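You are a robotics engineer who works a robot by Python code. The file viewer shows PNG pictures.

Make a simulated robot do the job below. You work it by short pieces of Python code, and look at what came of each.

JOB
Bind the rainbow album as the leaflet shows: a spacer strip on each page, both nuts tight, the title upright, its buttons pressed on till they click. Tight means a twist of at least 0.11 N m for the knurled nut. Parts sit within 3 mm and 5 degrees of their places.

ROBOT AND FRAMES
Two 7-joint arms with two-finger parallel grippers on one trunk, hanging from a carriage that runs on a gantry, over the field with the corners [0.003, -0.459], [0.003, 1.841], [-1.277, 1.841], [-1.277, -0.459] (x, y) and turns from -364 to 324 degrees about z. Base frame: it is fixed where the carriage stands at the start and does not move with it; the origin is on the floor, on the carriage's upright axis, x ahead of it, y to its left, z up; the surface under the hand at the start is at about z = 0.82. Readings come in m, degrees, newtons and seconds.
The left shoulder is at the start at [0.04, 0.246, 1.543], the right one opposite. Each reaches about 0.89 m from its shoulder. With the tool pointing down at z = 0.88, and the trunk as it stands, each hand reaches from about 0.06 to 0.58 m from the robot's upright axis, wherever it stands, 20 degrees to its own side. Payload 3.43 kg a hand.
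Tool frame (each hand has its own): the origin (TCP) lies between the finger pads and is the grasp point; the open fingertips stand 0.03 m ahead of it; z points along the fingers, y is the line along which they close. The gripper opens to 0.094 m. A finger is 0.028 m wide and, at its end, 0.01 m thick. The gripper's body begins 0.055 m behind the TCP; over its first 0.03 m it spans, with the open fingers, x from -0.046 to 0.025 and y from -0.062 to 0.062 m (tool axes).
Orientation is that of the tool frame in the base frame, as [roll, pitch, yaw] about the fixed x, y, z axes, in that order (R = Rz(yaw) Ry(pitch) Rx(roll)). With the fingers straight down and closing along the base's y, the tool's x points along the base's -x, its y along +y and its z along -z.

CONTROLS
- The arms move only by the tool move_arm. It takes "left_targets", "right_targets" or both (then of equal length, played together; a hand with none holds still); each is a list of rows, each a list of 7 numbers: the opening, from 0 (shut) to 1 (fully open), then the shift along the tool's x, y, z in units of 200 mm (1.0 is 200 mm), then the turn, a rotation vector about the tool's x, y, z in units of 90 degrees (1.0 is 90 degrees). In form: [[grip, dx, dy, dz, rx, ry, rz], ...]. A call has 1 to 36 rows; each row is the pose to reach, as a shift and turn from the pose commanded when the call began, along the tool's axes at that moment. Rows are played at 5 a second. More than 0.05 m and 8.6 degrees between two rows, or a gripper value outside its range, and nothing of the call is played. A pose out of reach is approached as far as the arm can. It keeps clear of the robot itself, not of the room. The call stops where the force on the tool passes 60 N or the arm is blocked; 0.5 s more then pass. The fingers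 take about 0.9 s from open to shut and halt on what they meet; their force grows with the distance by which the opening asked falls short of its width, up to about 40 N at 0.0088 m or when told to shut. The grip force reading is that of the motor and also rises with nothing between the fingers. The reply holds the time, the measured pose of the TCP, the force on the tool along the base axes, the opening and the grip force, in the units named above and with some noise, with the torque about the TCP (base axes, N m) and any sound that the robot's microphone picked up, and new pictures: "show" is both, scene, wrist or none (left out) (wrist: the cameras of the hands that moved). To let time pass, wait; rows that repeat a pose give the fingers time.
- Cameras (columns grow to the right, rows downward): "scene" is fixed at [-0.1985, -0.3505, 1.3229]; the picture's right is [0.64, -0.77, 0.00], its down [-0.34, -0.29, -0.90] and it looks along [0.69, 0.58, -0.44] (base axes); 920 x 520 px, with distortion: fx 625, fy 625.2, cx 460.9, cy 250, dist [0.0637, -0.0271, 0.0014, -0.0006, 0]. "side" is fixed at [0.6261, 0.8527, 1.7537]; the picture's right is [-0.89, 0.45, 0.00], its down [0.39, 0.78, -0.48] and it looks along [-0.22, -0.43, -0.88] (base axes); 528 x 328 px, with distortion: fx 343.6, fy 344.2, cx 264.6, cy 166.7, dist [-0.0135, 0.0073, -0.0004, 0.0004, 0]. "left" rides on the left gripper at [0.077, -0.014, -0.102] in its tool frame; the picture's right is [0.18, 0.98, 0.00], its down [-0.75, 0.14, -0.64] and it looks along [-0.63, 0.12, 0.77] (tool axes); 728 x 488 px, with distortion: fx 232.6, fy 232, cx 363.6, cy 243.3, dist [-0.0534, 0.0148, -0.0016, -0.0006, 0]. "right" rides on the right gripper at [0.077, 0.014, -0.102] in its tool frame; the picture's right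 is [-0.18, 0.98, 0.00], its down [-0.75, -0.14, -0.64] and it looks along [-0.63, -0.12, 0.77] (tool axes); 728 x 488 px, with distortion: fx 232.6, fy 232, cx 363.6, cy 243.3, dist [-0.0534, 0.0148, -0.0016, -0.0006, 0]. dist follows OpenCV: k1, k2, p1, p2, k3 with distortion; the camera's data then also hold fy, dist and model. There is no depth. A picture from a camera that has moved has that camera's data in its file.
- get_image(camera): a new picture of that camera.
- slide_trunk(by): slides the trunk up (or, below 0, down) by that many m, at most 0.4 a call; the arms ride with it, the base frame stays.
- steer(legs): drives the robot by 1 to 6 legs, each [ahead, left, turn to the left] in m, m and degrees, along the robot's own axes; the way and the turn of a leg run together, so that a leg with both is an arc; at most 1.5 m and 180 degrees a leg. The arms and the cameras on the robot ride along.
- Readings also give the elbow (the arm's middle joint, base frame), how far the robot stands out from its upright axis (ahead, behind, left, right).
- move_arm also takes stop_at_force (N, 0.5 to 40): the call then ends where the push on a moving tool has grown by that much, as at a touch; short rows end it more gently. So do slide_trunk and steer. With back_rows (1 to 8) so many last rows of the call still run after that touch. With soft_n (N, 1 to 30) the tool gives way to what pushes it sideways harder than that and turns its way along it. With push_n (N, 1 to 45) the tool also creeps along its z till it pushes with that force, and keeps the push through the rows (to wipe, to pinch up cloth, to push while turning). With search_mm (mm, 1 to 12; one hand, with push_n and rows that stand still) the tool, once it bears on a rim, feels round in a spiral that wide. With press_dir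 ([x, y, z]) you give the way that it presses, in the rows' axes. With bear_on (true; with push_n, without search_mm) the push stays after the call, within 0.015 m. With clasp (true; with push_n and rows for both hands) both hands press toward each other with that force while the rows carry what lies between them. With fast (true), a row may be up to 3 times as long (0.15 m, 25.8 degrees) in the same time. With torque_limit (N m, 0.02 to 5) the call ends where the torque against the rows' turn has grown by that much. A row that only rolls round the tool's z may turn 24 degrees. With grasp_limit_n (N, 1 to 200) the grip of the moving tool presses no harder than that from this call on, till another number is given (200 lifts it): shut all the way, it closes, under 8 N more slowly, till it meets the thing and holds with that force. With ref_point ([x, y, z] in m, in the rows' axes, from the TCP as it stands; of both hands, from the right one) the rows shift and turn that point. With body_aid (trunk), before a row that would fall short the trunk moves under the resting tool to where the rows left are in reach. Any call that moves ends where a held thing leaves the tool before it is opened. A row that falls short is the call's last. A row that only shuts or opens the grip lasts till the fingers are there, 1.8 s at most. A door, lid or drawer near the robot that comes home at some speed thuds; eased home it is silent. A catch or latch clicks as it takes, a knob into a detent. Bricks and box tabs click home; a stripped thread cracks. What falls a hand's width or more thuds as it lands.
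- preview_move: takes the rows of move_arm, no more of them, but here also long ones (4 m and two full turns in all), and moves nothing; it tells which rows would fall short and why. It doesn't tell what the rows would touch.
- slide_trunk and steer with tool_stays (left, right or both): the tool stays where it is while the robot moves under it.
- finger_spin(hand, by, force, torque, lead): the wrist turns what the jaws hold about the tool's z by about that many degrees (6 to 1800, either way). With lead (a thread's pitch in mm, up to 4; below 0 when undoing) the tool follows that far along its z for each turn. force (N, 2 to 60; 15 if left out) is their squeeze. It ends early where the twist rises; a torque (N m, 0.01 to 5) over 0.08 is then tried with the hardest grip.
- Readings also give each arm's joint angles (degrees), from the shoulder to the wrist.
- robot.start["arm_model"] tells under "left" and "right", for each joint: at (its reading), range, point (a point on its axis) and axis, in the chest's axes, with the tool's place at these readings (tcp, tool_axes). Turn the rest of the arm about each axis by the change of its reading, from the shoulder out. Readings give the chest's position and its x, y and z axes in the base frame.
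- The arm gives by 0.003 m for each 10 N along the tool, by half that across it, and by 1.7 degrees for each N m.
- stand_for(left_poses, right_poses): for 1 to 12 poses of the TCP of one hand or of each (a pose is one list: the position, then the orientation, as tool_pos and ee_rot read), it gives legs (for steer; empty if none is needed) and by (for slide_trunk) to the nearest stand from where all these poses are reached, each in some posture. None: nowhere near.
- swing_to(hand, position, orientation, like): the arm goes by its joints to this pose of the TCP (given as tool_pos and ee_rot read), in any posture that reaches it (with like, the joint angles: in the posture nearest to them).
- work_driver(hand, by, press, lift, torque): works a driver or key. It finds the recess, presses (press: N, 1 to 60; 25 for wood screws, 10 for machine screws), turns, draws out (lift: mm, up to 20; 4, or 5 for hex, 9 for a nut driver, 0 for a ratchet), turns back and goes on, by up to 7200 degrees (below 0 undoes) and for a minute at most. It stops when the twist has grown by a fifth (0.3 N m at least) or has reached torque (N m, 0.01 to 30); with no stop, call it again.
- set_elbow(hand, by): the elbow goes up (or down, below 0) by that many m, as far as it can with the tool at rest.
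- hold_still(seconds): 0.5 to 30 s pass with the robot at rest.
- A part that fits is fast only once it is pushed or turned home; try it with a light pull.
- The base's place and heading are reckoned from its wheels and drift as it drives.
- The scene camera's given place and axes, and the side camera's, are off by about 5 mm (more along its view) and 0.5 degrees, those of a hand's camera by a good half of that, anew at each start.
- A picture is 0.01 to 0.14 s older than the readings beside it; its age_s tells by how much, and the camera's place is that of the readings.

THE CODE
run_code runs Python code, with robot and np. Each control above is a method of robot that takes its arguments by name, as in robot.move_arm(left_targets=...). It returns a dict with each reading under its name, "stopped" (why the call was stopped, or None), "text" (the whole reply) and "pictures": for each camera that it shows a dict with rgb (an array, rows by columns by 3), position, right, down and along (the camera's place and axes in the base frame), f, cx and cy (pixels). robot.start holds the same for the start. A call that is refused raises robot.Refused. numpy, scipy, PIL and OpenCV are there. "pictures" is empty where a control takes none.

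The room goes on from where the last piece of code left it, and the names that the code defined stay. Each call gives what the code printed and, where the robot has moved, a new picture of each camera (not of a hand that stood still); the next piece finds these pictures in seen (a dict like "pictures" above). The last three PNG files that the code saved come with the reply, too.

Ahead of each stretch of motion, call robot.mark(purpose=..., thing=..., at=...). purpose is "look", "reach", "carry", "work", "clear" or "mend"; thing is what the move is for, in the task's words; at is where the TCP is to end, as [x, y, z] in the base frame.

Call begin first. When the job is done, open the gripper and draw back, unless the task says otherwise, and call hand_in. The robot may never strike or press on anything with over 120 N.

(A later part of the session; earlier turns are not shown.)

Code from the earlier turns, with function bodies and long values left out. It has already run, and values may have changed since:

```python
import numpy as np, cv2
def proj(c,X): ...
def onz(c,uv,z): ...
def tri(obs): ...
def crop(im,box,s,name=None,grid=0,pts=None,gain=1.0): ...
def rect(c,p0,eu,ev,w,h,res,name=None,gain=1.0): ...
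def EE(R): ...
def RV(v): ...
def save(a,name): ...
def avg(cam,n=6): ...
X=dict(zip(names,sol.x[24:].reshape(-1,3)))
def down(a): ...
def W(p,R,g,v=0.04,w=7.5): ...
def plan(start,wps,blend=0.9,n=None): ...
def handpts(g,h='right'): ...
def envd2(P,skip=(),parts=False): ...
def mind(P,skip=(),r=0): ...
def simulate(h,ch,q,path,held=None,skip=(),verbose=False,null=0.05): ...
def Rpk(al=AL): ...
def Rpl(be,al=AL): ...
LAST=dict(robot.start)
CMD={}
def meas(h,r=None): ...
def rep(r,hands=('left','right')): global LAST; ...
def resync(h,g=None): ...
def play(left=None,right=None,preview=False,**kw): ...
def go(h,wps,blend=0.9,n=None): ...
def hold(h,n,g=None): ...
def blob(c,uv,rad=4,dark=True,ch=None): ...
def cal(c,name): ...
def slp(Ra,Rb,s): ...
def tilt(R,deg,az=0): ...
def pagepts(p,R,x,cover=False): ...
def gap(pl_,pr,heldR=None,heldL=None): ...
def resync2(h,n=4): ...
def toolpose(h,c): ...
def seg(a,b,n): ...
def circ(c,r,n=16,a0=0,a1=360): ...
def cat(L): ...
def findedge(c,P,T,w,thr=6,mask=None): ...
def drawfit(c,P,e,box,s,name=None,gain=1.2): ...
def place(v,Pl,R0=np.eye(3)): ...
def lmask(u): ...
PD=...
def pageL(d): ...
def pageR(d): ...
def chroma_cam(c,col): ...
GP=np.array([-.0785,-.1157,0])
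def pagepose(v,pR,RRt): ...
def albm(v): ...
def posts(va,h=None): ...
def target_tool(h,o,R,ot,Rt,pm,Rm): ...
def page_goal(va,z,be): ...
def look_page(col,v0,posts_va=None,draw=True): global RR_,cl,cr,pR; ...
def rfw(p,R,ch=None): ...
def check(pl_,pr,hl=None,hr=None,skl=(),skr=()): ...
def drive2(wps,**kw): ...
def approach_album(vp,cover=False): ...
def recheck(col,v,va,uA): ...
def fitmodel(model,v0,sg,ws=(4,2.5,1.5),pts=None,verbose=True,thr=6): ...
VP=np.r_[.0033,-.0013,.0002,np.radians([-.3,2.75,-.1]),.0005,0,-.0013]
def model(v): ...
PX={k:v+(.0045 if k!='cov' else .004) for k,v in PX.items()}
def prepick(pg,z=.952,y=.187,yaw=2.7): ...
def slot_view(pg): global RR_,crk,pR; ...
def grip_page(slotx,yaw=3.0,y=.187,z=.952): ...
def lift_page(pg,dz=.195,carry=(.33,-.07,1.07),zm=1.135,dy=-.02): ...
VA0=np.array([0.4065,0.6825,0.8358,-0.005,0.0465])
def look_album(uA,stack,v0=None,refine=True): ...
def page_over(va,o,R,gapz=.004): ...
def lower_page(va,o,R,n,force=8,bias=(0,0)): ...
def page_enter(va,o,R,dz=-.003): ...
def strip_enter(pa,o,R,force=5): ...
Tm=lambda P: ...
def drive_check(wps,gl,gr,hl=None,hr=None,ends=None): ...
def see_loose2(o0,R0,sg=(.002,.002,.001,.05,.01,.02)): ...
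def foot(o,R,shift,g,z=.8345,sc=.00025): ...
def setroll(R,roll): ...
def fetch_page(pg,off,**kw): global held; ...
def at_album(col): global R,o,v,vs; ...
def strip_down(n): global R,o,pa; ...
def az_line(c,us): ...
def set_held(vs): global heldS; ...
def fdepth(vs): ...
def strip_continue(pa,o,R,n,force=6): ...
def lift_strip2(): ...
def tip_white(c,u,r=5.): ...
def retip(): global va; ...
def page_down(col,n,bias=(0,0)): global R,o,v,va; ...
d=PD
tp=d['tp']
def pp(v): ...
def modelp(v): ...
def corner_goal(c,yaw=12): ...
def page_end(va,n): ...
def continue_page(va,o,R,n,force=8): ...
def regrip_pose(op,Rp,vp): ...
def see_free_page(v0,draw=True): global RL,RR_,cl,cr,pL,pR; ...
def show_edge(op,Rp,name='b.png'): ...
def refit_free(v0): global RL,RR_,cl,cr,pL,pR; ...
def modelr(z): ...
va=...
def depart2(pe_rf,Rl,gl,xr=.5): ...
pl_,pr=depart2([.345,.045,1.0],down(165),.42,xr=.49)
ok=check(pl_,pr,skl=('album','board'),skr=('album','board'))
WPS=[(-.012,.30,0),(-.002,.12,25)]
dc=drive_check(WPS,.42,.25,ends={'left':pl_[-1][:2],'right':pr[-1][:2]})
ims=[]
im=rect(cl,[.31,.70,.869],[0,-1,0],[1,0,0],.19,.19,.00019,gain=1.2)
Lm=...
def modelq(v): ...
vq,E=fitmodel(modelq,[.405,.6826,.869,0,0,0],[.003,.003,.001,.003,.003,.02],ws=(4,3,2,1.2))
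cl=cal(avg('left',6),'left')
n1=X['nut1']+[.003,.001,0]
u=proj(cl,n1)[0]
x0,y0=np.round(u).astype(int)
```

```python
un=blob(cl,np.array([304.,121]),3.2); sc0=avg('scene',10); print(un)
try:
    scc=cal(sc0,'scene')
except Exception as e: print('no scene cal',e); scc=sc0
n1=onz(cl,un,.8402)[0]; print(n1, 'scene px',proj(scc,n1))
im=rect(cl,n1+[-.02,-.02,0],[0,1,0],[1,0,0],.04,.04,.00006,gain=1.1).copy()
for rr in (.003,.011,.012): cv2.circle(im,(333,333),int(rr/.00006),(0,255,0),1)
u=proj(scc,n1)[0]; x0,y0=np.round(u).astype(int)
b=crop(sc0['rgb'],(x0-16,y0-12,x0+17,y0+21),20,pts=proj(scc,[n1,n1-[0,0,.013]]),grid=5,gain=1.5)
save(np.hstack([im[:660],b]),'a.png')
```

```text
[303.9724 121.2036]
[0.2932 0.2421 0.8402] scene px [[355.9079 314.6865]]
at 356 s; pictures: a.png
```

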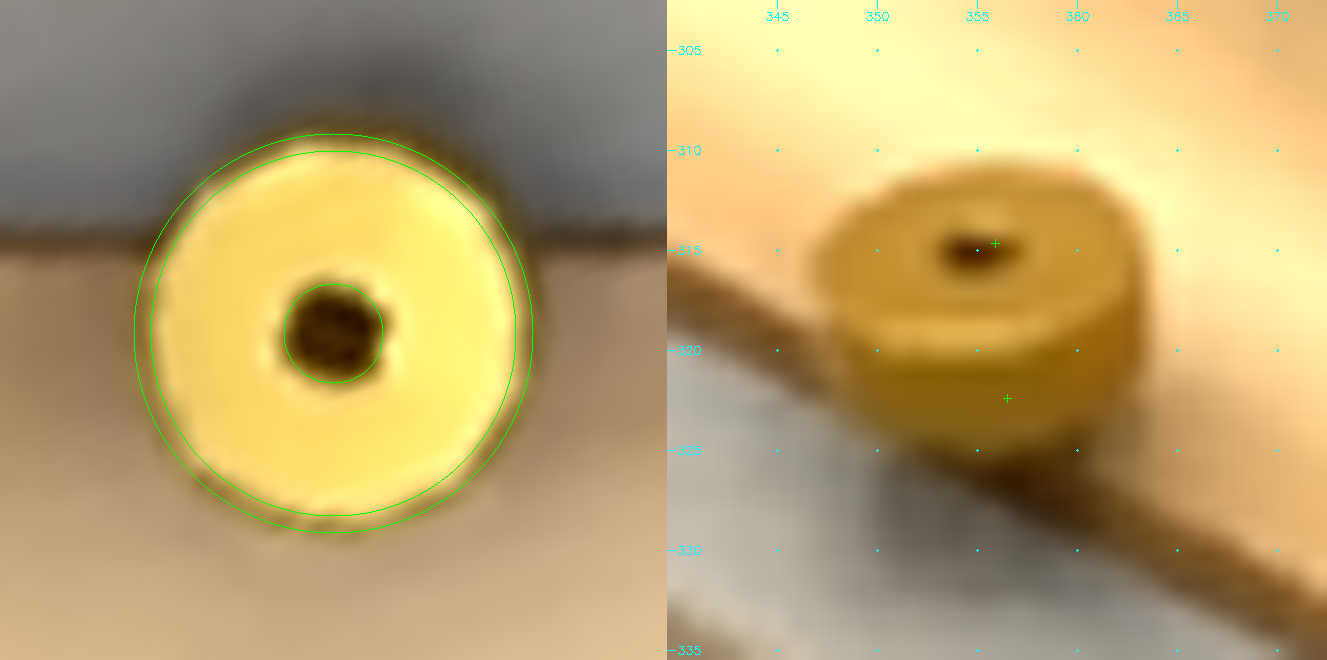

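```python
import inspect
import dis, sys
print(sys.version)
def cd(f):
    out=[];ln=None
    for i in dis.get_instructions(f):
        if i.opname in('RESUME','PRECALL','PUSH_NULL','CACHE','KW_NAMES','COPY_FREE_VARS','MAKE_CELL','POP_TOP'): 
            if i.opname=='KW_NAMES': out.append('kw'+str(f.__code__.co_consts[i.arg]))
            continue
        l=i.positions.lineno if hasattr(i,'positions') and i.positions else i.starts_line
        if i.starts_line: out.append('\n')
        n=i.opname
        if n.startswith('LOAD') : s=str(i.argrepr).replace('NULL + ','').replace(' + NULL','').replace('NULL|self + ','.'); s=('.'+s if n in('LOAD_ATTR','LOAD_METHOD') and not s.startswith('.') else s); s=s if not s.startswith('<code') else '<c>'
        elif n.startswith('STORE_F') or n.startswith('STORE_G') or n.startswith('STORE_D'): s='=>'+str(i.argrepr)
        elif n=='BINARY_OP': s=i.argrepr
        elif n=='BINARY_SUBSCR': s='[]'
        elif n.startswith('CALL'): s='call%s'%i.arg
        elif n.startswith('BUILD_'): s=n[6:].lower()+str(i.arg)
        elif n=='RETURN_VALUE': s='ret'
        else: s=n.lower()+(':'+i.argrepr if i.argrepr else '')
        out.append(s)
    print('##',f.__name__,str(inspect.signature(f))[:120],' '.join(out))
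for f in (W,go,hold,play,meas,resync,resync2,rep,check,drive_check,drive2,prepick,slot_view,grip_page,lift_page): cd(f)
```

```text
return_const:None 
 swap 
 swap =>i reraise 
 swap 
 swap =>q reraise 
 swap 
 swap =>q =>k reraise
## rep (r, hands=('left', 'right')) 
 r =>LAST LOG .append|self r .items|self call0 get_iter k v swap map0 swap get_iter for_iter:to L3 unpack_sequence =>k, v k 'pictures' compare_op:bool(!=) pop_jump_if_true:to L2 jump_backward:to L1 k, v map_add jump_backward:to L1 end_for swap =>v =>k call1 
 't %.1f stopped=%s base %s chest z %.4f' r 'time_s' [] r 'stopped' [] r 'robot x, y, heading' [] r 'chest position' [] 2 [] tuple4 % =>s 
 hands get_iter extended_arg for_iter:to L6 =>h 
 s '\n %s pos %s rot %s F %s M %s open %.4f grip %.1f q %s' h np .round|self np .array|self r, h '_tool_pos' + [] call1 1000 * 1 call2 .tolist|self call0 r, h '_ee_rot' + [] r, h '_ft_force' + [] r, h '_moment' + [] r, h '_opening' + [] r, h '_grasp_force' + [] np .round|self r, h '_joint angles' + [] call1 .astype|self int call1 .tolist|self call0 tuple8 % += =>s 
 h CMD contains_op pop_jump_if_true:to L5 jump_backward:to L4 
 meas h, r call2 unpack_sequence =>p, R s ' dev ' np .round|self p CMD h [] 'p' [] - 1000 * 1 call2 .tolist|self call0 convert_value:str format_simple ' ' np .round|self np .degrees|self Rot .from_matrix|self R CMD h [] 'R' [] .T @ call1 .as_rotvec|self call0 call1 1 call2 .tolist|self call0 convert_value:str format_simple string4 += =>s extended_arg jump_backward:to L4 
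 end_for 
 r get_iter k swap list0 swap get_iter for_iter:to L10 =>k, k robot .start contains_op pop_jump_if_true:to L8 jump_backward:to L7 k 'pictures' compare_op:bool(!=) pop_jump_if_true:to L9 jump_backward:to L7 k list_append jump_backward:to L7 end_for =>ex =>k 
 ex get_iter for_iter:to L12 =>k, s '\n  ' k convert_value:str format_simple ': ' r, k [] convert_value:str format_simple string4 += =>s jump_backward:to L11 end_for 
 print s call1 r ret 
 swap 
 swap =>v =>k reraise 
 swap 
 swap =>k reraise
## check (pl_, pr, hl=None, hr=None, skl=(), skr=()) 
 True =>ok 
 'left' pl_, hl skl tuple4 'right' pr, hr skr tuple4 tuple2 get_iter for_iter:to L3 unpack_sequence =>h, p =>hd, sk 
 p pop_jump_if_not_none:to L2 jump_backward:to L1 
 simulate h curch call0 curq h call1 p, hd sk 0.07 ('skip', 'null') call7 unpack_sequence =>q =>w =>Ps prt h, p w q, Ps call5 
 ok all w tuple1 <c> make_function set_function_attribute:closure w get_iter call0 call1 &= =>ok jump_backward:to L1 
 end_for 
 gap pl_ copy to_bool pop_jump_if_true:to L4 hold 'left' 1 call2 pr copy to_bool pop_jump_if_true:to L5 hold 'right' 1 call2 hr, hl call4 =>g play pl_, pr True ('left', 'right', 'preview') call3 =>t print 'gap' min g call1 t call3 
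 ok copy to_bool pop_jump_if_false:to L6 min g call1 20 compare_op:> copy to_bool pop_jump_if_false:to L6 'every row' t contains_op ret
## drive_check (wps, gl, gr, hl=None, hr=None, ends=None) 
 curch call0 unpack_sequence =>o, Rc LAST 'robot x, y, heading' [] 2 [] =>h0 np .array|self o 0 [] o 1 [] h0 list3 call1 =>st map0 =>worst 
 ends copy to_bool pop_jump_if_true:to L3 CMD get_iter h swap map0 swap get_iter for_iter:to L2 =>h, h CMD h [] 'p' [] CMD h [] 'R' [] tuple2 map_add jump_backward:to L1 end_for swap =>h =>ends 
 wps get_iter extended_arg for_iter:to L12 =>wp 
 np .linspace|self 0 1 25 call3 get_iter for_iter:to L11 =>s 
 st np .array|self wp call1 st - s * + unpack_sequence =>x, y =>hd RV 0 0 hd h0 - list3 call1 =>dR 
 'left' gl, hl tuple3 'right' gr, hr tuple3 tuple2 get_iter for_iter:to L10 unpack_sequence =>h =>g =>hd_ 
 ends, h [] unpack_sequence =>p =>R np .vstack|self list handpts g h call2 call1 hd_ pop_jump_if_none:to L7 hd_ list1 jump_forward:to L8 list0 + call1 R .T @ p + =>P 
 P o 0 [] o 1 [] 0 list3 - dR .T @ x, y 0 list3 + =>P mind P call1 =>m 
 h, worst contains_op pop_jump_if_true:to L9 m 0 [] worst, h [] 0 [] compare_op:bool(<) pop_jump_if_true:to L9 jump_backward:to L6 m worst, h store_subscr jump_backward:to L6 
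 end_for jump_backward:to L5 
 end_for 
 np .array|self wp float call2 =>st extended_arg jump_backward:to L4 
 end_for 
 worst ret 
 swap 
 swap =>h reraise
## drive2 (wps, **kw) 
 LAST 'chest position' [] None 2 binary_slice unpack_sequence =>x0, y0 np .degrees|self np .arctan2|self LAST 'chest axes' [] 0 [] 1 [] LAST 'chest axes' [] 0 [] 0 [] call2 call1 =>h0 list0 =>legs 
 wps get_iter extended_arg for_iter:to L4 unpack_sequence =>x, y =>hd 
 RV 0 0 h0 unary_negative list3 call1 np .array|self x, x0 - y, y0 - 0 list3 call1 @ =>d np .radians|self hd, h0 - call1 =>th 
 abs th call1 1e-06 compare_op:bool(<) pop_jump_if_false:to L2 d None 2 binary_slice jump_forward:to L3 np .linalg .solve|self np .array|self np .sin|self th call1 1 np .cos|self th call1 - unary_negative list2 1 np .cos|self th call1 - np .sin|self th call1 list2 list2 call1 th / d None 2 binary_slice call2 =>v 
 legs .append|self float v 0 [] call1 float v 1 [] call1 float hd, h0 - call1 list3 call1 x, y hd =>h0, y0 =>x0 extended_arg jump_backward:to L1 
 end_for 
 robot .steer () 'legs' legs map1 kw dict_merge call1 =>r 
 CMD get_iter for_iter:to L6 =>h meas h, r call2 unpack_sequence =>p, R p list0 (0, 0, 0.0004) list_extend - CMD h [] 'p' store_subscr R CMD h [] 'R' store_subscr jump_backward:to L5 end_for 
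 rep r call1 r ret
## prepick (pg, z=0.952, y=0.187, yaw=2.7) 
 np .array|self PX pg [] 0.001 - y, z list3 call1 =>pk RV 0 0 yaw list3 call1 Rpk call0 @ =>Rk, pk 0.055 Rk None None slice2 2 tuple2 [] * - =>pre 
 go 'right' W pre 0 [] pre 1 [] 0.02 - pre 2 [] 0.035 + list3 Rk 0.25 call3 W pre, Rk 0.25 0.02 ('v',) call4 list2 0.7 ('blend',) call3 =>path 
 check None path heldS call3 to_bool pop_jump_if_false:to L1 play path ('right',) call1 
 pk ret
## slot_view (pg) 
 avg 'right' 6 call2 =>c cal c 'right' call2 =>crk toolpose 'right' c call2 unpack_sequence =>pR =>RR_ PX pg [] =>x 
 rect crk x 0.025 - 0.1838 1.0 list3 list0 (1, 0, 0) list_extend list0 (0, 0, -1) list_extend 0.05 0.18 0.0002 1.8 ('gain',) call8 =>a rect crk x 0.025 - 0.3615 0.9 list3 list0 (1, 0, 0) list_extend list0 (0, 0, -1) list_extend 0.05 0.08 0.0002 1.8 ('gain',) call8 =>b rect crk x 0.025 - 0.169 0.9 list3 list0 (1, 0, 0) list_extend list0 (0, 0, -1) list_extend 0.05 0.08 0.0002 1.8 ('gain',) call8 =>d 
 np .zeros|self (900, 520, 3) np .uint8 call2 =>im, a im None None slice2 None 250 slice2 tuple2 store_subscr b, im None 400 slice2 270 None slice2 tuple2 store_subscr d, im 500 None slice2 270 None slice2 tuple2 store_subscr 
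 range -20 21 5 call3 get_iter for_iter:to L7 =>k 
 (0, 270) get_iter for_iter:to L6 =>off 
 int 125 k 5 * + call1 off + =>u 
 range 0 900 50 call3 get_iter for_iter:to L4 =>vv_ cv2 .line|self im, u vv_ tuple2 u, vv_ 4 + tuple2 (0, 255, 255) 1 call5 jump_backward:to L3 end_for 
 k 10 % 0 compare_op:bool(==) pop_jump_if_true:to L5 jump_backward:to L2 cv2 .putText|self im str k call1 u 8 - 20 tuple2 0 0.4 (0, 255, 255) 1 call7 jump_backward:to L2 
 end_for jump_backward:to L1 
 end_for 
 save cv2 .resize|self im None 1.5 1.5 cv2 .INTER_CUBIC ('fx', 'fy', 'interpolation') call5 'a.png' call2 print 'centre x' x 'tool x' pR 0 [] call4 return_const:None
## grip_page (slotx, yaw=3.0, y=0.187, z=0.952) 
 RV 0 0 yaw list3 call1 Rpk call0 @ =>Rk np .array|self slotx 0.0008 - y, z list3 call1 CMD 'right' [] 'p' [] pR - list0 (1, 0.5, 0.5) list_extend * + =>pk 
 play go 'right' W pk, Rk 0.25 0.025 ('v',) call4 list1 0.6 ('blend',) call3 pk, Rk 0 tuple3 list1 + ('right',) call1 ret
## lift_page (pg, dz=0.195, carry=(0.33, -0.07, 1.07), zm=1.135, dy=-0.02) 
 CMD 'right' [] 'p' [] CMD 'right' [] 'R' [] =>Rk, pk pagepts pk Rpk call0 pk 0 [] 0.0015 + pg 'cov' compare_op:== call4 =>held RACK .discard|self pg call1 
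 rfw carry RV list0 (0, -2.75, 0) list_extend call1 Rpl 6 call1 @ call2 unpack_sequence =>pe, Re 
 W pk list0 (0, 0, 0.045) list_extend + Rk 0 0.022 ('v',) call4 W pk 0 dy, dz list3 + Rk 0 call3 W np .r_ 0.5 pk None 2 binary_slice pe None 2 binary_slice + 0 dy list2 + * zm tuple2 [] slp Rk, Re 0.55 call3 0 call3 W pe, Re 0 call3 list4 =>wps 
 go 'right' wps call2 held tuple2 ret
at 356 s; pictures: none, as the robot has not moved
```

```python
for f in (W,go,hold,play,meas,resync,resync2,toolpose,cal,pagepts,approach_album,page_goal,target_tool,Rpk,Rpl,down,tilt,rfw): cd(f)
```

```text
## W (p, R, g, v=0.04, w=7.5) dict np .array|self p float call2 np .array|self R call1 g, v w ('p', 'R', 'g', 'v', 'w') call5 ret
## go (h, wps, blend=0.9, n=None) plan CMD h [] wps, blend n call4 ret
## hold (h, n, g=None) CMD h [] 'p' [] CMD h [] 'R' [] g pop_jump_if_not_none:to L1 CMD h [] 'g' [] jump_forward:to L2 g tuple3 list1 n * ret
## play (left=None, right=None, preview=False, **kw) 
 'left' left tuple2 'right' right tuple2 tuple2 get_iter h p swap map0 swap get_iter for_iter:to L3 unpack_sequence =>h, p p pop_jump_if_not_none:to L2 jump_backward:to L1 h list p call1 map_add jump_backward:to L1 end_for =>paths =>h =>p 
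 max <c> make_function paths .values|self call0 get_iter call0 call1 =>n 
 paths get_iter for_iter:to L5 =>h, paths h copy copy [] paths, h [] -1 [] list1 n len paths, h [] call1 - * += swap swap store_subscr jump_backward:to L4 end_for 
 paths .items|self call0 get_iter h p swap map0 swap get_iter for_iter:to L7 unpack_sequence =>h, p h '_targets' + torows CMD h [] p call2 map_add jump_backward:to L6 end_for =>args =>h =>p 
 preview to_bool pop_jump_if_false:to L8 robot .preview_move () map0 args dict_merge call1 'text' [] ret 
 robot .move_arm () map0 args dict_merge kw dict_merge call1 =>r 
 paths .items|self call0 get_iter for_iter:to L10 unpack_sequence =>h, p W p -1 [] call0 CMD h store_subscr jump_backward:to L9 end_for 
 rep r tuple paths call1 call2 r ret 
 swap 
 swap =>p =>h reraise 
 swap 
 swap =>p =>h reraise
## meas (h, r=None) 
 r copy to_bool pop_jump_if_true:to L1 LAST =>r np .array|self r, h '_tool_pos' + [] float call2 RR r, h '_ee_rot' + [] call1 tuple2 ret
## resync (h, g=None) 
 meas h call1 unpack_sequence =>p, R W p, R g pop_jump_if_not_none:to L1 CMD h [] 'g' [] jump_forward:to L2 g call3 CMD h store_subscr return_const:None
## resync2 (h, n=4) 
 range n call1 get_iter i swap list0 swap get_iter for_iter:to L2 =>i robot .get_image|self h ('camera',) call1 'pictures' [] h [] list_append jump_backward:to L1 end_for =>ps =>i 
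 toolpose h ('position', 'right', 'down', 'along') get_iter k q swap map0 swap get_iter for_iter:to L6 =>k, k np .mean|self ps get_iter q swap list0 swap get_iter for_iter:to L5 =>q, q k [] list_append jump_backward:to L4 end_for swap =>q 0 call2 map_add jump_backward:to L3 end_for swap =>q =>k call2 unpack_sequence =>p, R W p, R CMD h [] 'g' [] call3 CMD h store_subscr return_const:None 
 swap 
 swap =>i reraise 
 swap 
 swap =>q reraise 
 swap 
 swap =>q =>k reraise
## toolpose (h, c) 
 Rot .from_matrix|self camR c call1 .T NOM h [] 1 [] @ call1 .as_matrix|self call0 =>R, c 'position' [] R NOM h [] 0 [] @ - R tuple2 ret
## cal (c, name) pertc c HE name [] call2 ret
## pagepts (p, R, x, cover=False) 
 cover to_bool pop_jump_if_false:to L1 boxpts x 0.003 - 0.178 0.826 list3 x 0.002 + 0.354 0.998 list3 (2, 9, 9) call3 p - R @ ret 
 boxpts x 0.005 - 0.184 0.826 list3 x 0.001 + 0.349 0.986 list3 (2, 9, 9) call3 p - R @ ret
## approach_album (vp, cover=False) 
 RV list0 (0, 0, -0.2) list_extend call1 RV list0 (-7, 0, 0) list_extend call1 @ =>Rt np .array|self list0 (0.4057, 0.6548999999999999, 0.8953) list_extend call1 =>ot 
 Rot .from_rotvec|self vp 3 6 binary_slice unary_negative call1 .as_matrix|self call0 Rt @ Rpl 0 call1 @ =>Rtool, ot vp None 3 binary_slice - Rt GP @ + Rt None None slice2 2 tuple2 [] 0.0008 * + =>pt 
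 go 'right' W pt list0 (0, 0, 0.06) list_extend + Rtool 0 call3 W pt, Rtool 0 0.025 ('v',) call4 list2 0.7 ('blend',) call3 =>pr 
 go 'left' W list0 (0.409, 0.742, 0.951) list_extend down 179.8 call1 0 0.02 ('v',) call4 list1 0.7 ('blend',) call3 =>pl_ 
 check pl_, pr heldS held call4 to_bool pop_jump_if_false:to L1 play pl_, pr ('left', 'right') call2 ret return_const:None
## page_goal (va, z, be) np .array|self va 0 [] va 1 [] z list3 call1 RV 0 0 np .degrees|self va 3 [] call1 list3 call1 RV be unary_negative 0 0 list3 call1 @ tuple2 ret
## target_tool (h, o, R, ot, Rt, pm, Rm) 
 Rt, R .T @ =>dR, ot dR, pm o - @ + =>pn, pn CMD h [] 'p' [] pm - + dR CMD h [] 'R' [] @ tuple2 ret
## Rpk (al=30) RV al unary_negative 0 0 list3 call1 axes list0 (0, 1, 0) list_extend list0 (0, 0, -1) list_extend call2 @ ret
## Rpl (be, al=30) RV be unary_negative 0 0 list3 call1 RV 0 0 al list3 call1 @ axes list0 (1, 0, 0) list_extend list0 (0, 1, 0) list_extend call2 @ ret
## down (a) 
 axes list0 (0, 0, -1) list_extend np .cos|self np .radians|self a call1 call1 np .sin|self np .radians|self a call1 call1 0 list3 call2 ret
## tilt (R, deg, az=0) 
 RV np .array|self np .sin|self np .radians|self az call1 call1 np .cos|self np .radians|self az call1 call1 unary_negative 0 list3 call1 deg * call1 R @ ret
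## rfw (p, R, ch=None) 
 ch copy to_bool pop_jump_if_true:to L1 curch call0 unpack_sequence =>o, Rc np .array|self o 0 [] o 1 [] 0 list3 call1 Rc np .array|self p call1 @ + Rc, R @ tuple2 ret
at 356 s; pictures: none, as the robot has not moved
```

```python
for f in (fitmodel,findedge,drawfit,seg,circ,cat,lmask,place,pageL,pageR,model,pagepose,look_page): cd(f)
```

```text
## fitmodel (model, v0, sg, ws=(4, 2.5, 1.5), pts=None, verbose=True, thr=6) 
 np .array|self v0 float call2 =>v, v .copy|self call0 =>v0 np .array|self sg float call2 =>sg 
 <c> make_function =>rob 
 ws get_iter for_iter:to L4 =>w 
 model v call1 get_iter c P T m swap list0 swap get_iter for_iter:to L3 unpack_sequence =>c, P =>T, m findedge c, P T, w thr, m ('mask',) call6 list_append jump_backward:to L2 end_for swap =>m =>T =>P =>c =>E max 0.25 w 0.12 * call2 =>s 
 E model tuple2 <c> make_function set_function_attribute:closure =>raw 
 pts raw rob s sg v0 tuple6 <c> make_function set_function_attribute:closure =>res 
 least_squares res, v v0 - sg / call2 =>sol v0 sol .x sg * + =>v jump_backward:to L1 
 end_for 
 verbose to_bool pop_jump_if_false:to L9 print ' edges' E get_iter e swap list0 swap get_iter for_iter:to L6 =>e int e 2 [] .sum|self call0 call1 list_append jump_backward:to L5 end_for swap =>e 'of' E get_iter e swap list0 swap get_iter for_iter:to L8 =>e len e 2 [] call1 list_append jump_backward:to L7 end_for swap =>e 'median px %.2f' np .median|self np .abs|self raw v call1 call1 call1 % call5 
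 v E tuple2 ret 
 swap 
 swap =>m =>T =>P =>c reraise 
 swap 
 swap =>e reraise 
 swap 
 swap =>e reraise
## findedge (c, P, T, w, thr=6, mask=None) 
 proj c, P call2 =>u proj c, P T 0.0001 * + call2 u - =>t, t np .linalg .norm|self t 1 True ('axis', 'keepdims') call3 /= =>t np .c_ t None None slice2 1 tuple2 [] unary_negative t None None slice2 0 tuple2 [] tuple2 [] =>n 
 np .arange|self w unary_negative 1.5 - w 1.51 + 0.125 call3 =>d, c 'rgb' [] .astype|self np .float32 call1 =>im 0 =>prof 
 (-0.7, 0, 0.7) get_iter for_iter:to L2 =>o 
 u None None slice2 None tuple2 [] t None None slice2 None tuple2 [] o * + d None None None slice2 None tuple3 [] n None None slice2 None tuple2 [] * + .astype|self np .float32 call1 =>q, prof cv2 .remap|self im, q (Ellipsis, 0) [] q (Ellipsis, 1) [] cv2 .INTER_CUBIC call4 3 / + =>prof jump_backward:to L1 
 end_for 
 np .linalg .norm|self gaussian_filter1d prof 4 1 1 ('axis', 'order') call4 2 ('axis',) call2 8 * =>g, g np .abs|self d call1 w compare_op:<= * =>g 
 g .argmax|self 1 call1 =>i, g .max|self 1 call1 =>s im .shape None 2 binary_slice unpack_sequence =>H =>Wd 
 s thr compare_op:> np .abs|self d, i [] call1 w 0.1 - compare_op:< & u None None slice2 0 tuple2 [] 3 compare_op:> & u None None slice2 1 tuple2 [] 3 compare_op:> & u None None slice2 0 tuple2 [] Wd 4 - compare_op:< & u None None slice2 1 tuple2 [] H 4 - compare_op:< & =>ok 
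 mask pop_jump_if_none:to L3 ok mask u call1 &= =>ok 
 u, n d, i [] None None slice2 None tuple2 [] * + n ok tuple3 ret
## drawfit (c, P, e, box, s, name=None, gain=1.2) 
 crop c 'rgb' [] box s gain ('gain',) call4 =>im max int box 0 [] call1 0 call2 max int box 1 [] call1 0 call2 swap =>x0 =>y0 s x0 y0 tuple3 <c> make_function set_function_attribute:closure =>f 
 proj c, P call2 get_iter for_iter:to L2 =>p cv2 .circle|self im, f p call1 1 (0, 255, 0) -1 call5 jump_backward:to L1 end_for 
 e pop_jump_if_none:to L5 
 e 0 [] e 2 [] [] get_iter for_iter:to L4 =>p cv2 .circle|self im, f p call1 1 (0, 255, 255) -1 call5 jump_backward:to L3 end_for 
 name to_bool pop_jump_if_false:to L6 save im, name call2 
 im ret
## seg (a, b, n) 
 np .array|self a float call2 =>a np .array|self b float call2 =>b np .linspace|self 0 1 n call3 None None slice2 None tuple2 [] =>s, a b, a - s * + np .tile|self b, a - np .linalg .norm|self b, a - call1 / n 1 tuple2 call2 tuple2 ret
## circ (c, r, n=16, a0=0, a1=360) 
 np .radians|self np .linspace|self a0, a1 n, a1 a0 - 360 compare_op:< ('endpoint',) call4 call1 =>t np .array|self c call1 r np .c_ np .cos|self t call1 np .sin|self t call1 0 t * tuple3 [] * + np .c_ np .sin|self t call1 unary_negative np .cos|self t call1 0 t * tuple3 [] tuple2 ret
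## cat (L) np .vstack|self L get_iter l swap list0 swap get_iter for_iter:to L2 =>l, l 0 [] list_append jump_backward:to L1 end_for swap =>l call1 np .vstack|self L get_iter l swap list0 swap get_iter for_iter:to L4 =>l, l 1 [] list_append jump_backward:to L3 end_for swap =>l call1 tuple2 ret 
 swap 
 swap =>l reraise 
 swap 
 swap =>l reraise
## lmask (u) 
 LMASK np .clip|self u None None slice2 1 tuple2 [] .round|self call0 .astype|self int call1 0 487 call3 np .clip|self u None None slice2 0 tuple2 [] .round|self call0 .astype|self int call1 0 727 call3 tuple2 [] 0 compare_op:> ret
## place (v, Pl, R0=array([[1., 0., 0.],
       [0., 1., 0.],
       [0., 0., 1.]])) 
 Rot .from_rotvec|self v 3 6 binary_slice call1 .as_matrix|self call0 R0 @ =>R, Pl 0 [] R .T @ v None 3 binary_slice + Pl 1 [] R .T @ tuple2 ret
## pageL (d) 
 d 'tp' [] =>z 
 cat circ list0 (-0.052, 0, 0) list_extend d 'rh' [] 16 call3 circ list0 (0.052, 0, 0) list_extend d 'rh' [] 12 call3 seg -0.076 d 'ys' [] d 't' [] unary_negative 2 / list3 0.078 d 'ys' [] d 't' [] unary_negative 2 / list3 24 call3 seg d 'hw' [] 0.006 0 list3 d 'hw' [] -0.13 0 list3 20 call3 
 seg d 'px1' [] -0.031 z list3 d 'px1' [] -0.122 z list3 12 call3 seg d 'px0' [] -0.031 z list3 d 'px0' [] -0.08 z list3 8 call3 seg 0 d 'py1' [] z list3 0.064 d 'py1' [] z list3 8 call3 
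 seg -0.028 d 'qy0' [] z list3 0.057 d 'qy0' [] z list3 12 call3 seg d 'qx0' [] -0.038 z list3 d 'qx0' [] -0.115 z list3 12 call3 seg d 'qx1' [] -0.038 z list3 d 'qx1' [] -0.115 z list3 12 call3 seg 0 d 'qy1' [] z list3 0.057 d 'qy1' [] z list3 8 call3 
 list11 call1 ret
## pageR (d) 
 cat seg d 'hw' [] unary_negative -0.012 d 't' [] unary_negative list3 d 'hw' [] unary_negative -0.085 d 't' [] unary_negative list3 20 call3 seg -0.06 d 'ys' [] 0 list3 0.0 d 'ys' [] 0 list3 14 call3 list2 call1 ret
## model (v) 
 sp v call1 unpack_sequence =>o, R cl list1 topface o, R call2 list_extend <c> make_function list_append call6 shiftc L5 v 6 9 binary_slice call2 list1 topface o, R call2 list_extend None list_append call6 shiftc sn v 9 12 binary_slice call2 list1 topface o, R call2 list_extend None list_append call6 list3 ret
## pagepose (v, pR, RRt) 
 Rot .from_rotvec|self v 3 6 binary_slice call1 .as_matrix|self call0 RRt @ Rpl 0 call1 .T @ =>R, pR v None 3 binary_slice + R GP @ - R None None slice2 2 tuple2 [] 0.0008 * - R tuple2 ret
## look_page (col, v0, posts_va=None, draw=True) 
 ('left', 'right') get_iter k swap map0 swap get_iter for_iter:to L2 =>k, k avg k 8 call2 map_add jump_backward:to L1 end_for =>S =>k cal S 'left' [] 'left' call2 =>cl cal S 'right' [] 'right' call2 =>cr toolpose 'right' S 'right' [] call2 unpack_sequence =>pR =>RR_ 
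 chroma_cam cr COL col [] call2 =>crc 
 (False,) crc tuple1 <c> make_function set_function_attribute:closure set_function_attribute:defaults =>model 
 list0 (0.004, 0.004, 0.001) list_extend 0.02 list1 3 * + 0.001 list1 3 * + =>sg 
 fitmodel model tuple1 <c> make_function set_function_attribute:closure v0, sg (5, 3, 2) False ('ws', 'verbose') call5 unpack_sequence =>v, E fitmodel model v, sg (1.5, 1.2) ('ws',) call4 unpack_sequence =>v, E 
 pagepose v pR RR_ call3 unpack_sequence =>o, R print ' grip' np .round|self v None 3 binary_slice 1000 * 1 call2 np .round|self np .degrees|self v 3 6 binary_slice call1 2 call2 np .round|self v 6 9 binary_slice 1000 * 1 call2 'holes' np .round|self HL R .T @ o + 1000 * 2 call2 .tolist|self call0 'rpy' np .round|self EE R call1 2 call2 call8 
 draw to_bool pop_jump_if_false:to L3 
 model v call1 =>m save np .hstack|self drawfit cl m 0 [] 1 [] E 0 [] (60, 0, 350, 260) 4 call5 drawfit shiftc cr v 6 9 binary_slice call2 m 1 [] 1 [] E 1 [] (290, 0, 390, 260) 4 call5 list2 call1 'a.png' call2 
 v, o R tuple3 ret 
 swap 
 swap =>k reraise
at 356 s; pictures: none, as the robot has not moved
```

```python
for f in (posts,albm,look_album,retip,tip_white,page_over,page_enter,continue_page,page_end,recheck,at_album): cd(f)
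print(VA0,va,VP,PD,GP)
```

```text
## posts (va, h=None) 
 RV 0 0 np .degrees|self va 3 [] call1 list3 call1 =>R HL 0 0 h pop_jump_if_not_none:to L1 va 4 [] jump_forward:to L2 h list3 + R .T @ va None 3 binary_slice + ret
## albm (v) 
 v unpack_sequence =>x, y =>z, yaw =>hp, ys =>yp, xc =>xp, rp RV 0 0 np .degrees|self yaw call1 list3 call1 =>R np .array|self x, y z list3 call1 =>o R o tuple2 <c> make_function set_function_attribute:closure =>f 
 o R list0 (-0.052, 0, 0) list_extend @ + =>A o R list0 (0.052, 0, 0) list_extend @ + =>B 
 cat f seg -0.07 ys -0.001 list3 0.082 ys -0.001 list3 20 call3 call1 f seg -0.07 yp 0 list3 0.076 yp 0 list3 20 call3 call1 f seg xc 0.012 0 list3 xc 0.002 0 list3 3 call3 call1 f seg xc unary_negative 0.01 0 list3 xc unary_negative -0.03 0 list3 8 call3 call1 f seg xp unary_negative -0.02 0 list3 xp unary_negative -0.04 0 list3 6 call3 call1 f seg xp -0.02 0 list3 xp -0.045 0 list3 6 call3 call1 
 postpts cl B 0 [] B 1 [] z 0.012 + z 0.032 + rp call6 postpts cl A 0 [] A 1 [] z 0.012 + z 0.028 + rp 4 call7 
 list8 call1 =>L 
 cl list1 L list_extend lmask list_append call6 list1 ret
## look_album (uA, stack, v0=None, refine=True) 
 cl =>c list0 (0.002, 0.002, 0.0004, 0.01) list_extend =>sg, v0 pop_jump_if_not_none:to L1 VA0 .copy|self call0 jump_forward:to L2 v0 =>v0 
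 refine to_bool pop_jump_if_false:to L3 tip_at c uA call2 jump_forward:to L4 np .array|self uA float call2 0 tuple2 unpack_sequence =>b =>r 
 onz c b v0 2 [] v0 4 [] + call3 0 [] =>pa, v0 None 4 binary_slice .copy|self call0 =>v1, v1 None 2 copy copy copy binary_slice pa posts v0 call1 0 [] - None 2 binary_slice += swap swap swap store_slice 
 c stack tuple2 <c> make_function set_function_attribute:closure =>albm 
 fitmodel albm, v1 sg (3, 2, 1.5) b c tuple2 <c> make_function set_function_attribute:closure ('ws', 'pts') call5 unpack_sequence =>v, E 
 np .r_ v AD 'hp' [] tuple2 [] =>v print ' tip' np .round|self b 2 call2 'r %.1f' r % 'posts' np .round|self posts v call1 1000 * 2 call2 .tolist|self call0 'yaw %.2f' np .degrees|self v 3 [] call1 % call6 
 drawfit c np .vstack|self albm v None 4 binary_slice call1 0 [] 1 [] posts v call1 list2 call1 E 0 [] (250, 0, 350, 240) 6 'b.png' call6 
 v ret
## retip () 
 proj cl posts va call1 0 [] call2 0 [] =>u tip_white cl u call2 unpack_sequence =>b, rr 
 b pop_jump_if_none:to L3 2.2 rr swap copy compare_op:bool(<) pop_jump_if_false:to L1 3.6 compare_op:bool(<) pop_jump_if_false:to L3 jump_forward:to L2 jump_forward:to L3 np .linalg .norm|self b, u - call1 3 compare_op:bool(<) pop_jump_if_false:to L3 
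 onz cl b va 2 [] va 4 [] + call3 0 [] posts va call1 0 [] - =>d va np .r_ d None 2 binary_slice 0 0 0 tuple4 [] + =>va print ' tip now' np .round|self b 1 call2 'r %.1f' rr % np .round|self d 1000 * 2 call2 call4 jump_forward:to L4 
 print ' tip not refound' b, rr call3 
 HL R .T @ o + posts va call1 - None None slice2 None 2 slice2 tuple2 [] =>e print ' holes - posts' np .round|self e 1000 * 2 call2 .tolist|self call0 call2 np .abs|self e call1 .max|self call0 ret
## tip_white (c, u, r=5.0) 
 8 =>s 9 =>n int round u 0 [] call1 call1 n - int round u 1 [] call1 call1 n - =>y0, x0 
 cv2 .resize|self c 'rgb' [] y0, y0 2 n * + 1 + slice2 x0, x0 2 n * + 1 + slice2 tuple2 [] .astype|self np .float32 call1 None s, s cv2 .INTER_CUBIC ('fx', 'fy', 'interpolation') call5 =>w 
 np .mgrid None w .shape 0 [] slice2 None w .shape 1 [] slice2 tuple2 [] unpack_sequence =>yy, xx x0, xx 0.5 + s / + 0.5 - =>U, y0 yy 0.5 + s / + 0.5 - =>V np .array|self u float call2 =>b 
 range 3 call1 get_iter for_iter:to L3 =>_ 
 np .hypot|self U, b 0 [] - V, b 1 [] - call2 r compare_op:< w .min|self 2 call1 185 compare_op:> & =>m 
 m .sum|self call0 200 compare_op:bool(<) pop_jump_if_false:to L2 return_const:(None, 0) 
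 np .array|self U, m [] .mean|self call0 V, m [] .mean|self call0 list2 call1 =>b jump_backward:to L1 
 end_for 
 b np .sqrt|self m .sum|self call0 s / s / np .pi / call1 tuple2 ret
## page_over (va, o, R, gapz=0.004) 
 va 2 [] va 4 [] + =>tipz 
 target_tool 'right' o, R list3 page_goal va, tipz gapz + 7 call3 list_extend pR list_append RR_ list_append call6 call0 unpack_sequence =>p1, R1 
 play go 'right' W p1 list0 (0, 0, 0.006) list_extend + R1 0 0.012 ('v',) call4 W p1, R1 0 0.004 ('v',) call4 list2 0.25 ('blend',) call3 ('right',) call1 ret
## page_enter (va, o, R, dz=-0.003) 
 va 2 [] va 4 [] + =>tipz 
 tipz 0.0032 + 0.0012 tuple2 tipz, dz + 0.003 tuple2 tuple2 get_iter z vv swap list0 swap get_iter for_iter:to L2 unpack_sequence =>z, vv W list0 target_tool 'right' o, R list3 page_goal va, z 7 call3 list_extend pR list_append RR_ list_append call6 call0 list_extend 0 list_append call6 vv 1.5 ('v', 'w') const_key_map2 call1 list_append jump_backward:to L1 end_for =>wps =>z =>vv 
 play go 'right' wps 0.3 ('blend',) call3 6 ('right', 'stop_at_force') call2 ret 
 swap 
 swap =>vv =>z reraise
## continue_page (va, o, R, n, force=8) 
 page_end va, n call2 unpack_sequence =>zf, be EE R call1 0 [] unary_negative =>b0 
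 o 2 [] 0.0003 - b0 0.0006 0.6 tuple4 max o 2 [] 0.007 - zf 0.0008 + call2 b0 0.0025 1.0 tuple4 zf, be 0.003 1.5 tuple4 tuple3 get_iter z b vv ww swap list0 swap get_iter for_iter:to L2 unpack_sequence =>z, b =>vv, ww W list0 target_tool 'right' o, R list3 page_goal va, z b call3 list_extend pR list_append RR_ list_append call6 call0 list_extend 0 list_append call6 vv, ww ('v', 'w') const_key_map2 call1 list_append jump_backward:to L1 end_for =>wps =>vv =>b =>z =>ww 
 go 'right' wps 0.3 ('blend',) call3 =>path print len path call1 wps -1 [] 'p' [] be call3 
 play path, force ('right', 'stop_at_force') call2 ret 
 swap 
 swap =>ww =>vv =>b =>z reraise
## page_end (va, n) 
 va 2 [] n 0.0052 * + =>st max 0.844 st 0.004 + call2 =>zf max np .degrees|self np .arcsin|self max ZMIN st 0.0235 + call2 zf - 0.001 - 0.116 / call1 call1 7 call2 =>be, zf be tuple2 ret
## recheck (col, v, va, uA) 
 cl =>c_old look_page col, v call2 unpack_sequence =>v, o =>R posts va call1 =>Ps 
 Ps, c_old 'position' [] - camR c_old call1 .T @ camR cl call1 @ cl 'position' [] + =>Pn, Pn 1 [] Pn 0 [] - =>d 
 np .r_ Pn .mean|self 0 call1 0 0 va 4 [] list3 - np .arctan2|self d 1 [] d 0 [] call2 va 4 [] tuple3 [] =>vb 
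 HL R .T @ o + =>Hs print ' holes - posts' np .round|self Hs, Pn - 1000 * 2 call2 .tolist|self call0 call2 zoomholes cl Hs, Pn call3 
 v, o R, vb np .abs|self Hs, Pn - None None slice2 None 2 slice2 tuple2 [] call1 .max|self call0 tuple5 ret
## at_album (col) 
 approach_album VP call1 =>r 
 look_page col VP call2 unpack_sequence =>v =>o =>R 
 proj cl posts VA0 call1 0 [] call2 0 [] =>uA np .round|self uA call1 .astype|self int call1 unpack_sequence =>x0, y0 
 save crop cl 'rgb' [] x0 18 - y0 18 - x0 24 + y0 18 + tuple4 18 uA list1 5 ('pts', 'grid') call5 'c.png' call2 print uA call1 return_const:None
[ 0.4065  0.6825  0.8358 -0.005   0.0465] [0.4054 0.6823 0.8356 0.0017 0.0465] [ 0.0033 -0.0013  0.0002 -0.0052  0.048  -0.0017  0.0005  0.     -0.0013] {'t': 0.0019, 'tp': 0.0032, 'rh': 0.00325, 'ys': 0.0098, 'hw': 0.082, 'px0': -0.0682, 'px1': 0.0682, 'py0': -0.026, 'py1': -0.1287, 'qx0': -0.028, 'qx1': 0.0598, 'qy0': -0.0322, 'qy1': -0.1203} [-0.0785 -0.1157  0.    ]
at 356 s; pictures: none, as the robot has not moved
```

```python
sn=avg('scene',4); sd=avg('side',4); cr_=avg('right',6); 
save(cv2.resize(sn['rgb'].astype(np.uint8),None,fx=1.6,fy=1.6,interpolation=cv2.INTER_CUBIC),'a.png')
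save(np.vstack([cl['rgb'].astype(np.uint8),cr_['rgb'].astype(np.uint8)]),'b.png')
save(cv2.resize(sd['rgb'].astype(np.uint8),None,fx=2.5,fy=2.5,interpolation=cv2.INTER_CUBIC),'c.png')
print({h:(CMD[h]['p'],EE(CMD[h]['R']),CMD[h]['g']) for h in CMD})
print(PX, X.keys() if hasattr(X,'keys') else X)
for f in (simulate,gap,handpts,envd2,mind,avg,chroma_cam,tri,onz,rect): cd(f)
```

```text
tA_tip', 'postB_tip', 'pink_nl', 'pink_nr', 'pink_fr', 'pink_fl', 'board_nr', 'board_nl', 's1a', 's1b', 's2a', 's2b', 's3a', 's3b', 's4a', 's4b', 's5a', 's5b', 's6a', 's6b', 's7a', 's7b', 't1', 't2', 'nut1', 'nut2', 'but1', 'but2', 'yel_r', 'yel_l', 'blu_r', 'blu_l', 'pin_r', 'red_r', 'red_l', 'pur_l', 'pur_r', 'gre_l', 'ora_l', 'cov_l', 'cov_r', 'tray_nl', 'rail1_n', 'rail2_n'])
## simulate (h, ch, q, path, held=None, skip=(), verbose=False, null=0.05) 
 map0 =>worst 
 enumerate path call1 get_iter extended_arg for_iter:to L7 unpack_sequence =>i unpack_sequence =>p, R =>g 
 ikw h, ch p, R q 16 null ('it', 'null') call7 unpack_sequence =>q, e =>m, Ps 
 np .linspace|self 0 1 8 call3 None None slice2 None tuple2 [] =>s np .vstack|self Ps 1 [] Ps 3 [] Ps 1 [] - s * + Ps 3 [] Ps 4 [] Ps 3 [] - s * + Ps 5 6 binary_slice list3 call1 =>AP 
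 handpts g, h call2 unpack_sequence =>fin =>body 
 round e 1000 * call1 unary_negative '' tuple2 round m call1 '' tuple2 mind AP skip 0.055 call3 mind body R .T @ p + skip call2 mind fin R .T @ p + skip call2 ('err', 'lim', 'arm', 'body', 'fin') const_key_map5 =>cur 
 held pop_jump_if_none:to L2 mind held, R .T @ p + skip call2 cur 'held' store_subscr 
 verbose to_bool pop_jump_if_false:to L3 print i np .round|self p 3 call2 np .round|self np .degrees|self q call1 call1 np .round|self Ps 3 [] 2 call2 cur call5 
 cur .items|self call0 get_iter for_iter:to L6 unpack_sequence =>k =>v 
 k worst contains_op pop_jump_if_true:to L5 v 0 [] worst k [] 0 [] compare_op:bool(<) pop_jump_if_true:to L5 jump_backward:to L4 v 0 [] v 1 [] i tuple3 worst k store_subscr jump_backward:to L4 
 end_for extended_arg jump_backward:to L1 
 end_for 
 q, worst Ps tuple3 ret
## gap (pl_, pr, heldR=None, heldL=None) 
 0 ('cKDTree',) import_name:scipy.spatial import_from:cKDTree =>cKDTree 
 max len pl_ call1 len pr call1 call2 =>n list0 =>out 
 range n call1 get_iter extended_arg for_iter:to L6 =>i 
 pl_ min i len pl_ call1 1 - call2 [] =>a, pr min i len pr call1 1 - call2 [] =>b 
 np .vstack|self list handpts a 2 [] 'left' call2 call1 heldL pop_jump_if_none:to L2 heldL list1 jump_forward:to L3 list0 + boxpts list0 (-0.05, -0.05, -0.24) list_extend list0 (0.05, 0.05, -0.15) list_extend call2 list1 + call1 a 1 [] .T @ a 0 [] + =>A 
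 np .vstack|self list handpts b 2 [] 'right' call2 call1 heldR pop_jump_if_none:to L4 heldR list1 jump_forward:to L5 list0 + boxpts list0 (-0.05, -0.05, -0.24) list_extend list0 (0.05, 0.05, -0.15) list_extend call2 list1 + call1 b 1 [] .T @ b 0 [] + =>B 
 out .append|self int cKDTree A call1 .query|self B call1 0 [] .min|self call0 1000 * call1 call1 extended_arg jump_backward:to L1 
 end_for 
 out ret
## handpts (g, h='right') 
 g 0.047 * =>o, h 'right' compare_op:bool(==) pop_jump_if_false:to L1 1 jump_forward:to L2 -1 =>s 
 np .vstack|self (1, -1) get_iter sg swap list0 swap get_iter for_iter:to L4 =>sg boxpts -0.014 sg, o * 0.008 list3 0.014 sg, o 0.01 + * 0.03 list3 (3, 2, 3) call3 list_append jump_backward:to L3 end_for swap =>sg (1, -1) get_iter sg swap list0 swap get_iter for_iter:to L6 =>sg boxpts -0.014 sg, o * -0.055 list3 0.014 sg, o 0.015 + * 0.008 list3 (3, 2, 5) call3 list_append jump_backward:to L5 end_for swap =>sg + call1 =>fin 
 np .vstack|self boxpts list0 (-0.025, -0.052, -0.1) list_extend list0 (0.025, 0.052, -0.055) list_extend (3, 7, 3) call3 boxpts list0 (-0.046, -0.025, -0.1) list_extend list0 (-0.025, 0.025, -0.06) list_extend call2 boxpts list0 (-0.04, -0.04, -0.15) list_extend list0 (0.04, 0.04, -0.1) list_extend call2 boxpts 0.055 s 0.014 * 0.02 - -0.135 list3 0.105 s 0.014 * 0.02 + -0.09 list3 call2 list4 call1 =>body 
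 fin, body tuple2 ret 
 swap 
 swap =>sg reraise 
 swap 
 swap =>sg reraise
## envd2 (P, skip=(), parts=False) 
 boxd P list0 (0.268, -0.25, 0.78) list_extend list0 (0.8, 1.25, 0.82) list_extend call3 boxd P list0 (0.287, -0.047, 0.8) list_extend list0 (0.665, 0.371, 0.828) list_extend call3 boxd P list0 (0.345, 0.168, 0.8) list_extend list0 (0.64, 0.365, 0.852) list_extend call3 
 boxd P list0 (0.29, 0.499, 0.8) list_extend list0 (0.512, 0.721, 0.834) list_extend call3 boxd P list0 (0.303, 0.515, 0.8) list_extend list0 (0.5, 0.706, 0.839) list_extend call3 boxd P list0 (0.755, -1, 0) list_extend list0 (2, 2, 3) list_extend call3 
 ('table', 'tray', 'slots', 'board', 'album', 'wall') const_key_map6 =>ds 
 RACK get_iter for_iter:to L5 =>k 
 k, skip contains_op pop_jump_if_true:to L2 jump_backward:to L1 boxd P PX k [] 0.005 - 0.179 0.8 list3 PX k [] 0.003 + 0.355 k 'cov' compare_op:bool(==) pop_jump_if_false:to L3 1.0 jump_forward:to L4 0.99 list3 call3 ds, k store_subscr jump_backward:to L1 
 end_for 
 np .min|self range 10 call1 get_iter k swap list0 swap get_iter for_iter:to L7 =>k boxd P 0.54 k 0.014 * + 0.385 0.8 list3 0.8 0.86 0.82 k 1 + 0.028 * + list3 call3 list_append jump_backward:to L6 end_for swap =>k 0 call2 ds 'leaf' store_subscr 
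 skip get_iter for_iter:to L9 =>k, ds .pop|self k None call2 jump_backward:to L8 end_for 
 parts to_bool pop_jump_if_false:to L10 ds ret 
 np .min|self list ds .values|self call0 call1 0 call2 ret 
 swap 
 swap =>k reraise
## mind (P, skip=(), r=0) 
 envd2 P, skip True call3 =>ds min ds ds tuple1 <c> make_function set_function_attribute:closure ('key',) call2 =>k round ds k [] .min|self call0 r - 1000 * call1 k tuple2 ret
## avg (cam, n=6) 
 range n call1 get_iter i swap list0 swap get_iter for_iter:to L2 =>i robot .get_image|self cam ('camera',) call1 list_append jump_backward:to L1 end_for =>rs =>i 
 rs get_iter r swap list0 swap get_iter for_iter:to L4 =>r, r 'pictures' [] cam [] list_append jump_backward:to L3 end_for =>ps =>r 
 dict ps -1 [] call1 =>c np .mean|self ps get_iter p swap list0 swap get_iter for_iter:to L6 =>p, p 'rgb' [] .astype|self np .float32 call1 list_append jump_backward:to L5 end_for swap =>p 0 call2 c 'rgb' store_subscr 
 ('position', 'right', 'down', 'along') get_iter for_iter:to L10 =>k np .mean|self ps get_iter p swap list0 swap get_iter for_iter:to L9 =>p, p k [] list_append jump_backward:to L8 end_for swap =>p 0 call2 c, k store_subscr jump_backward:to L7 end_for 
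 c ret 
 swap 
 swap =>i reraise 
 swap 
 swap =>r reraise 
 swap 
 swap =>p reraise 
 swap 
 swap =>p reraise
## chroma_cam (c, col) 
 c 'rgb' [] .astype|self np .float32 call1 =>im, im im .sum|self 2 True ('keepdims',) call2 12 + / 0.3333333333333333 - =>ch np .array|self col float call2 sum col call1 / 0.3333333333333333 - =>u, u np .linalg .norm|self u call1 /= =>u 
 ch, u @ 400 * =>s dict c call1 =>d np .repeat|self s (Ellipsis, None) [] 3 2 call3 .astype|self np .float32 call1 d 'rgb' store_subscr d ret
## tri (obs) 
 np .zeros (3, 3) call1 =>A np .zeros 3 call1 =>b 
 obs get_iter for_iter:to L2 unpack_sequence =>c, uv 
 ray c, uv call2 0 [] =>d np .eye 3 call1 np .outer d, d call2 - =>M, A M += =>A, b M, c 'position' [] @ += =>b jump_backward:to L1 
 end_for 
 np .linalg .solve|self A, b call2 =>X 
 X, obs get_iter c uv swap list0 swap get_iter for_iter:to L4 unpack_sequence =>c, uv np .round proj c, X call2 0 [] uv - 1 call2 .tolist|self call0 list_append jump_backward:to L3 end_for swap =>uv =>c tuple2 ret 
 swap 
 swap =>uv =>c reraise
## onz (c, uv, z) onplane c, uv 0 0 z list3 list0 (0, 0, 1) list_extend call4 ret
## rect (c, p0, eu, ev, w, h, res, name=None, gain=1.0) 
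 int round w, res / call1 call1 int round h, res / call1 call1 =>H, W 
 np .meshgrid np .arange W call1 res * np .arange H call1 res * call2 unpack_sequence =>u, v 
 np .array p0 call1 u .reshape|self -1 1 call2 np .array eu call1 * + v .reshape|self -1 1 call2 np .array ev call1 * + =>X 
 proj c, X call2 .astype|self np .float32 call1 .reshape|self H, W 2 call3 =>uv 
 cv2 .remap c 'rgb' [] .astype|self np .float32 call1 gain * uv (Ellipsis, 0) [] uv (Ellipsis, 1) [] cv2 .INTER_CUBIC call4 =>o 
 np .ascontiguousarray np .clip o 0 255 call3 .astype|self np .uint8 call1 call1 =>o 
 name to_bool pop_jump_if_false:to L1 Image .fromarray o call1 .save|self name call1 
 o ret
at 356 s; pictures: a.png, b.png, c.png
```

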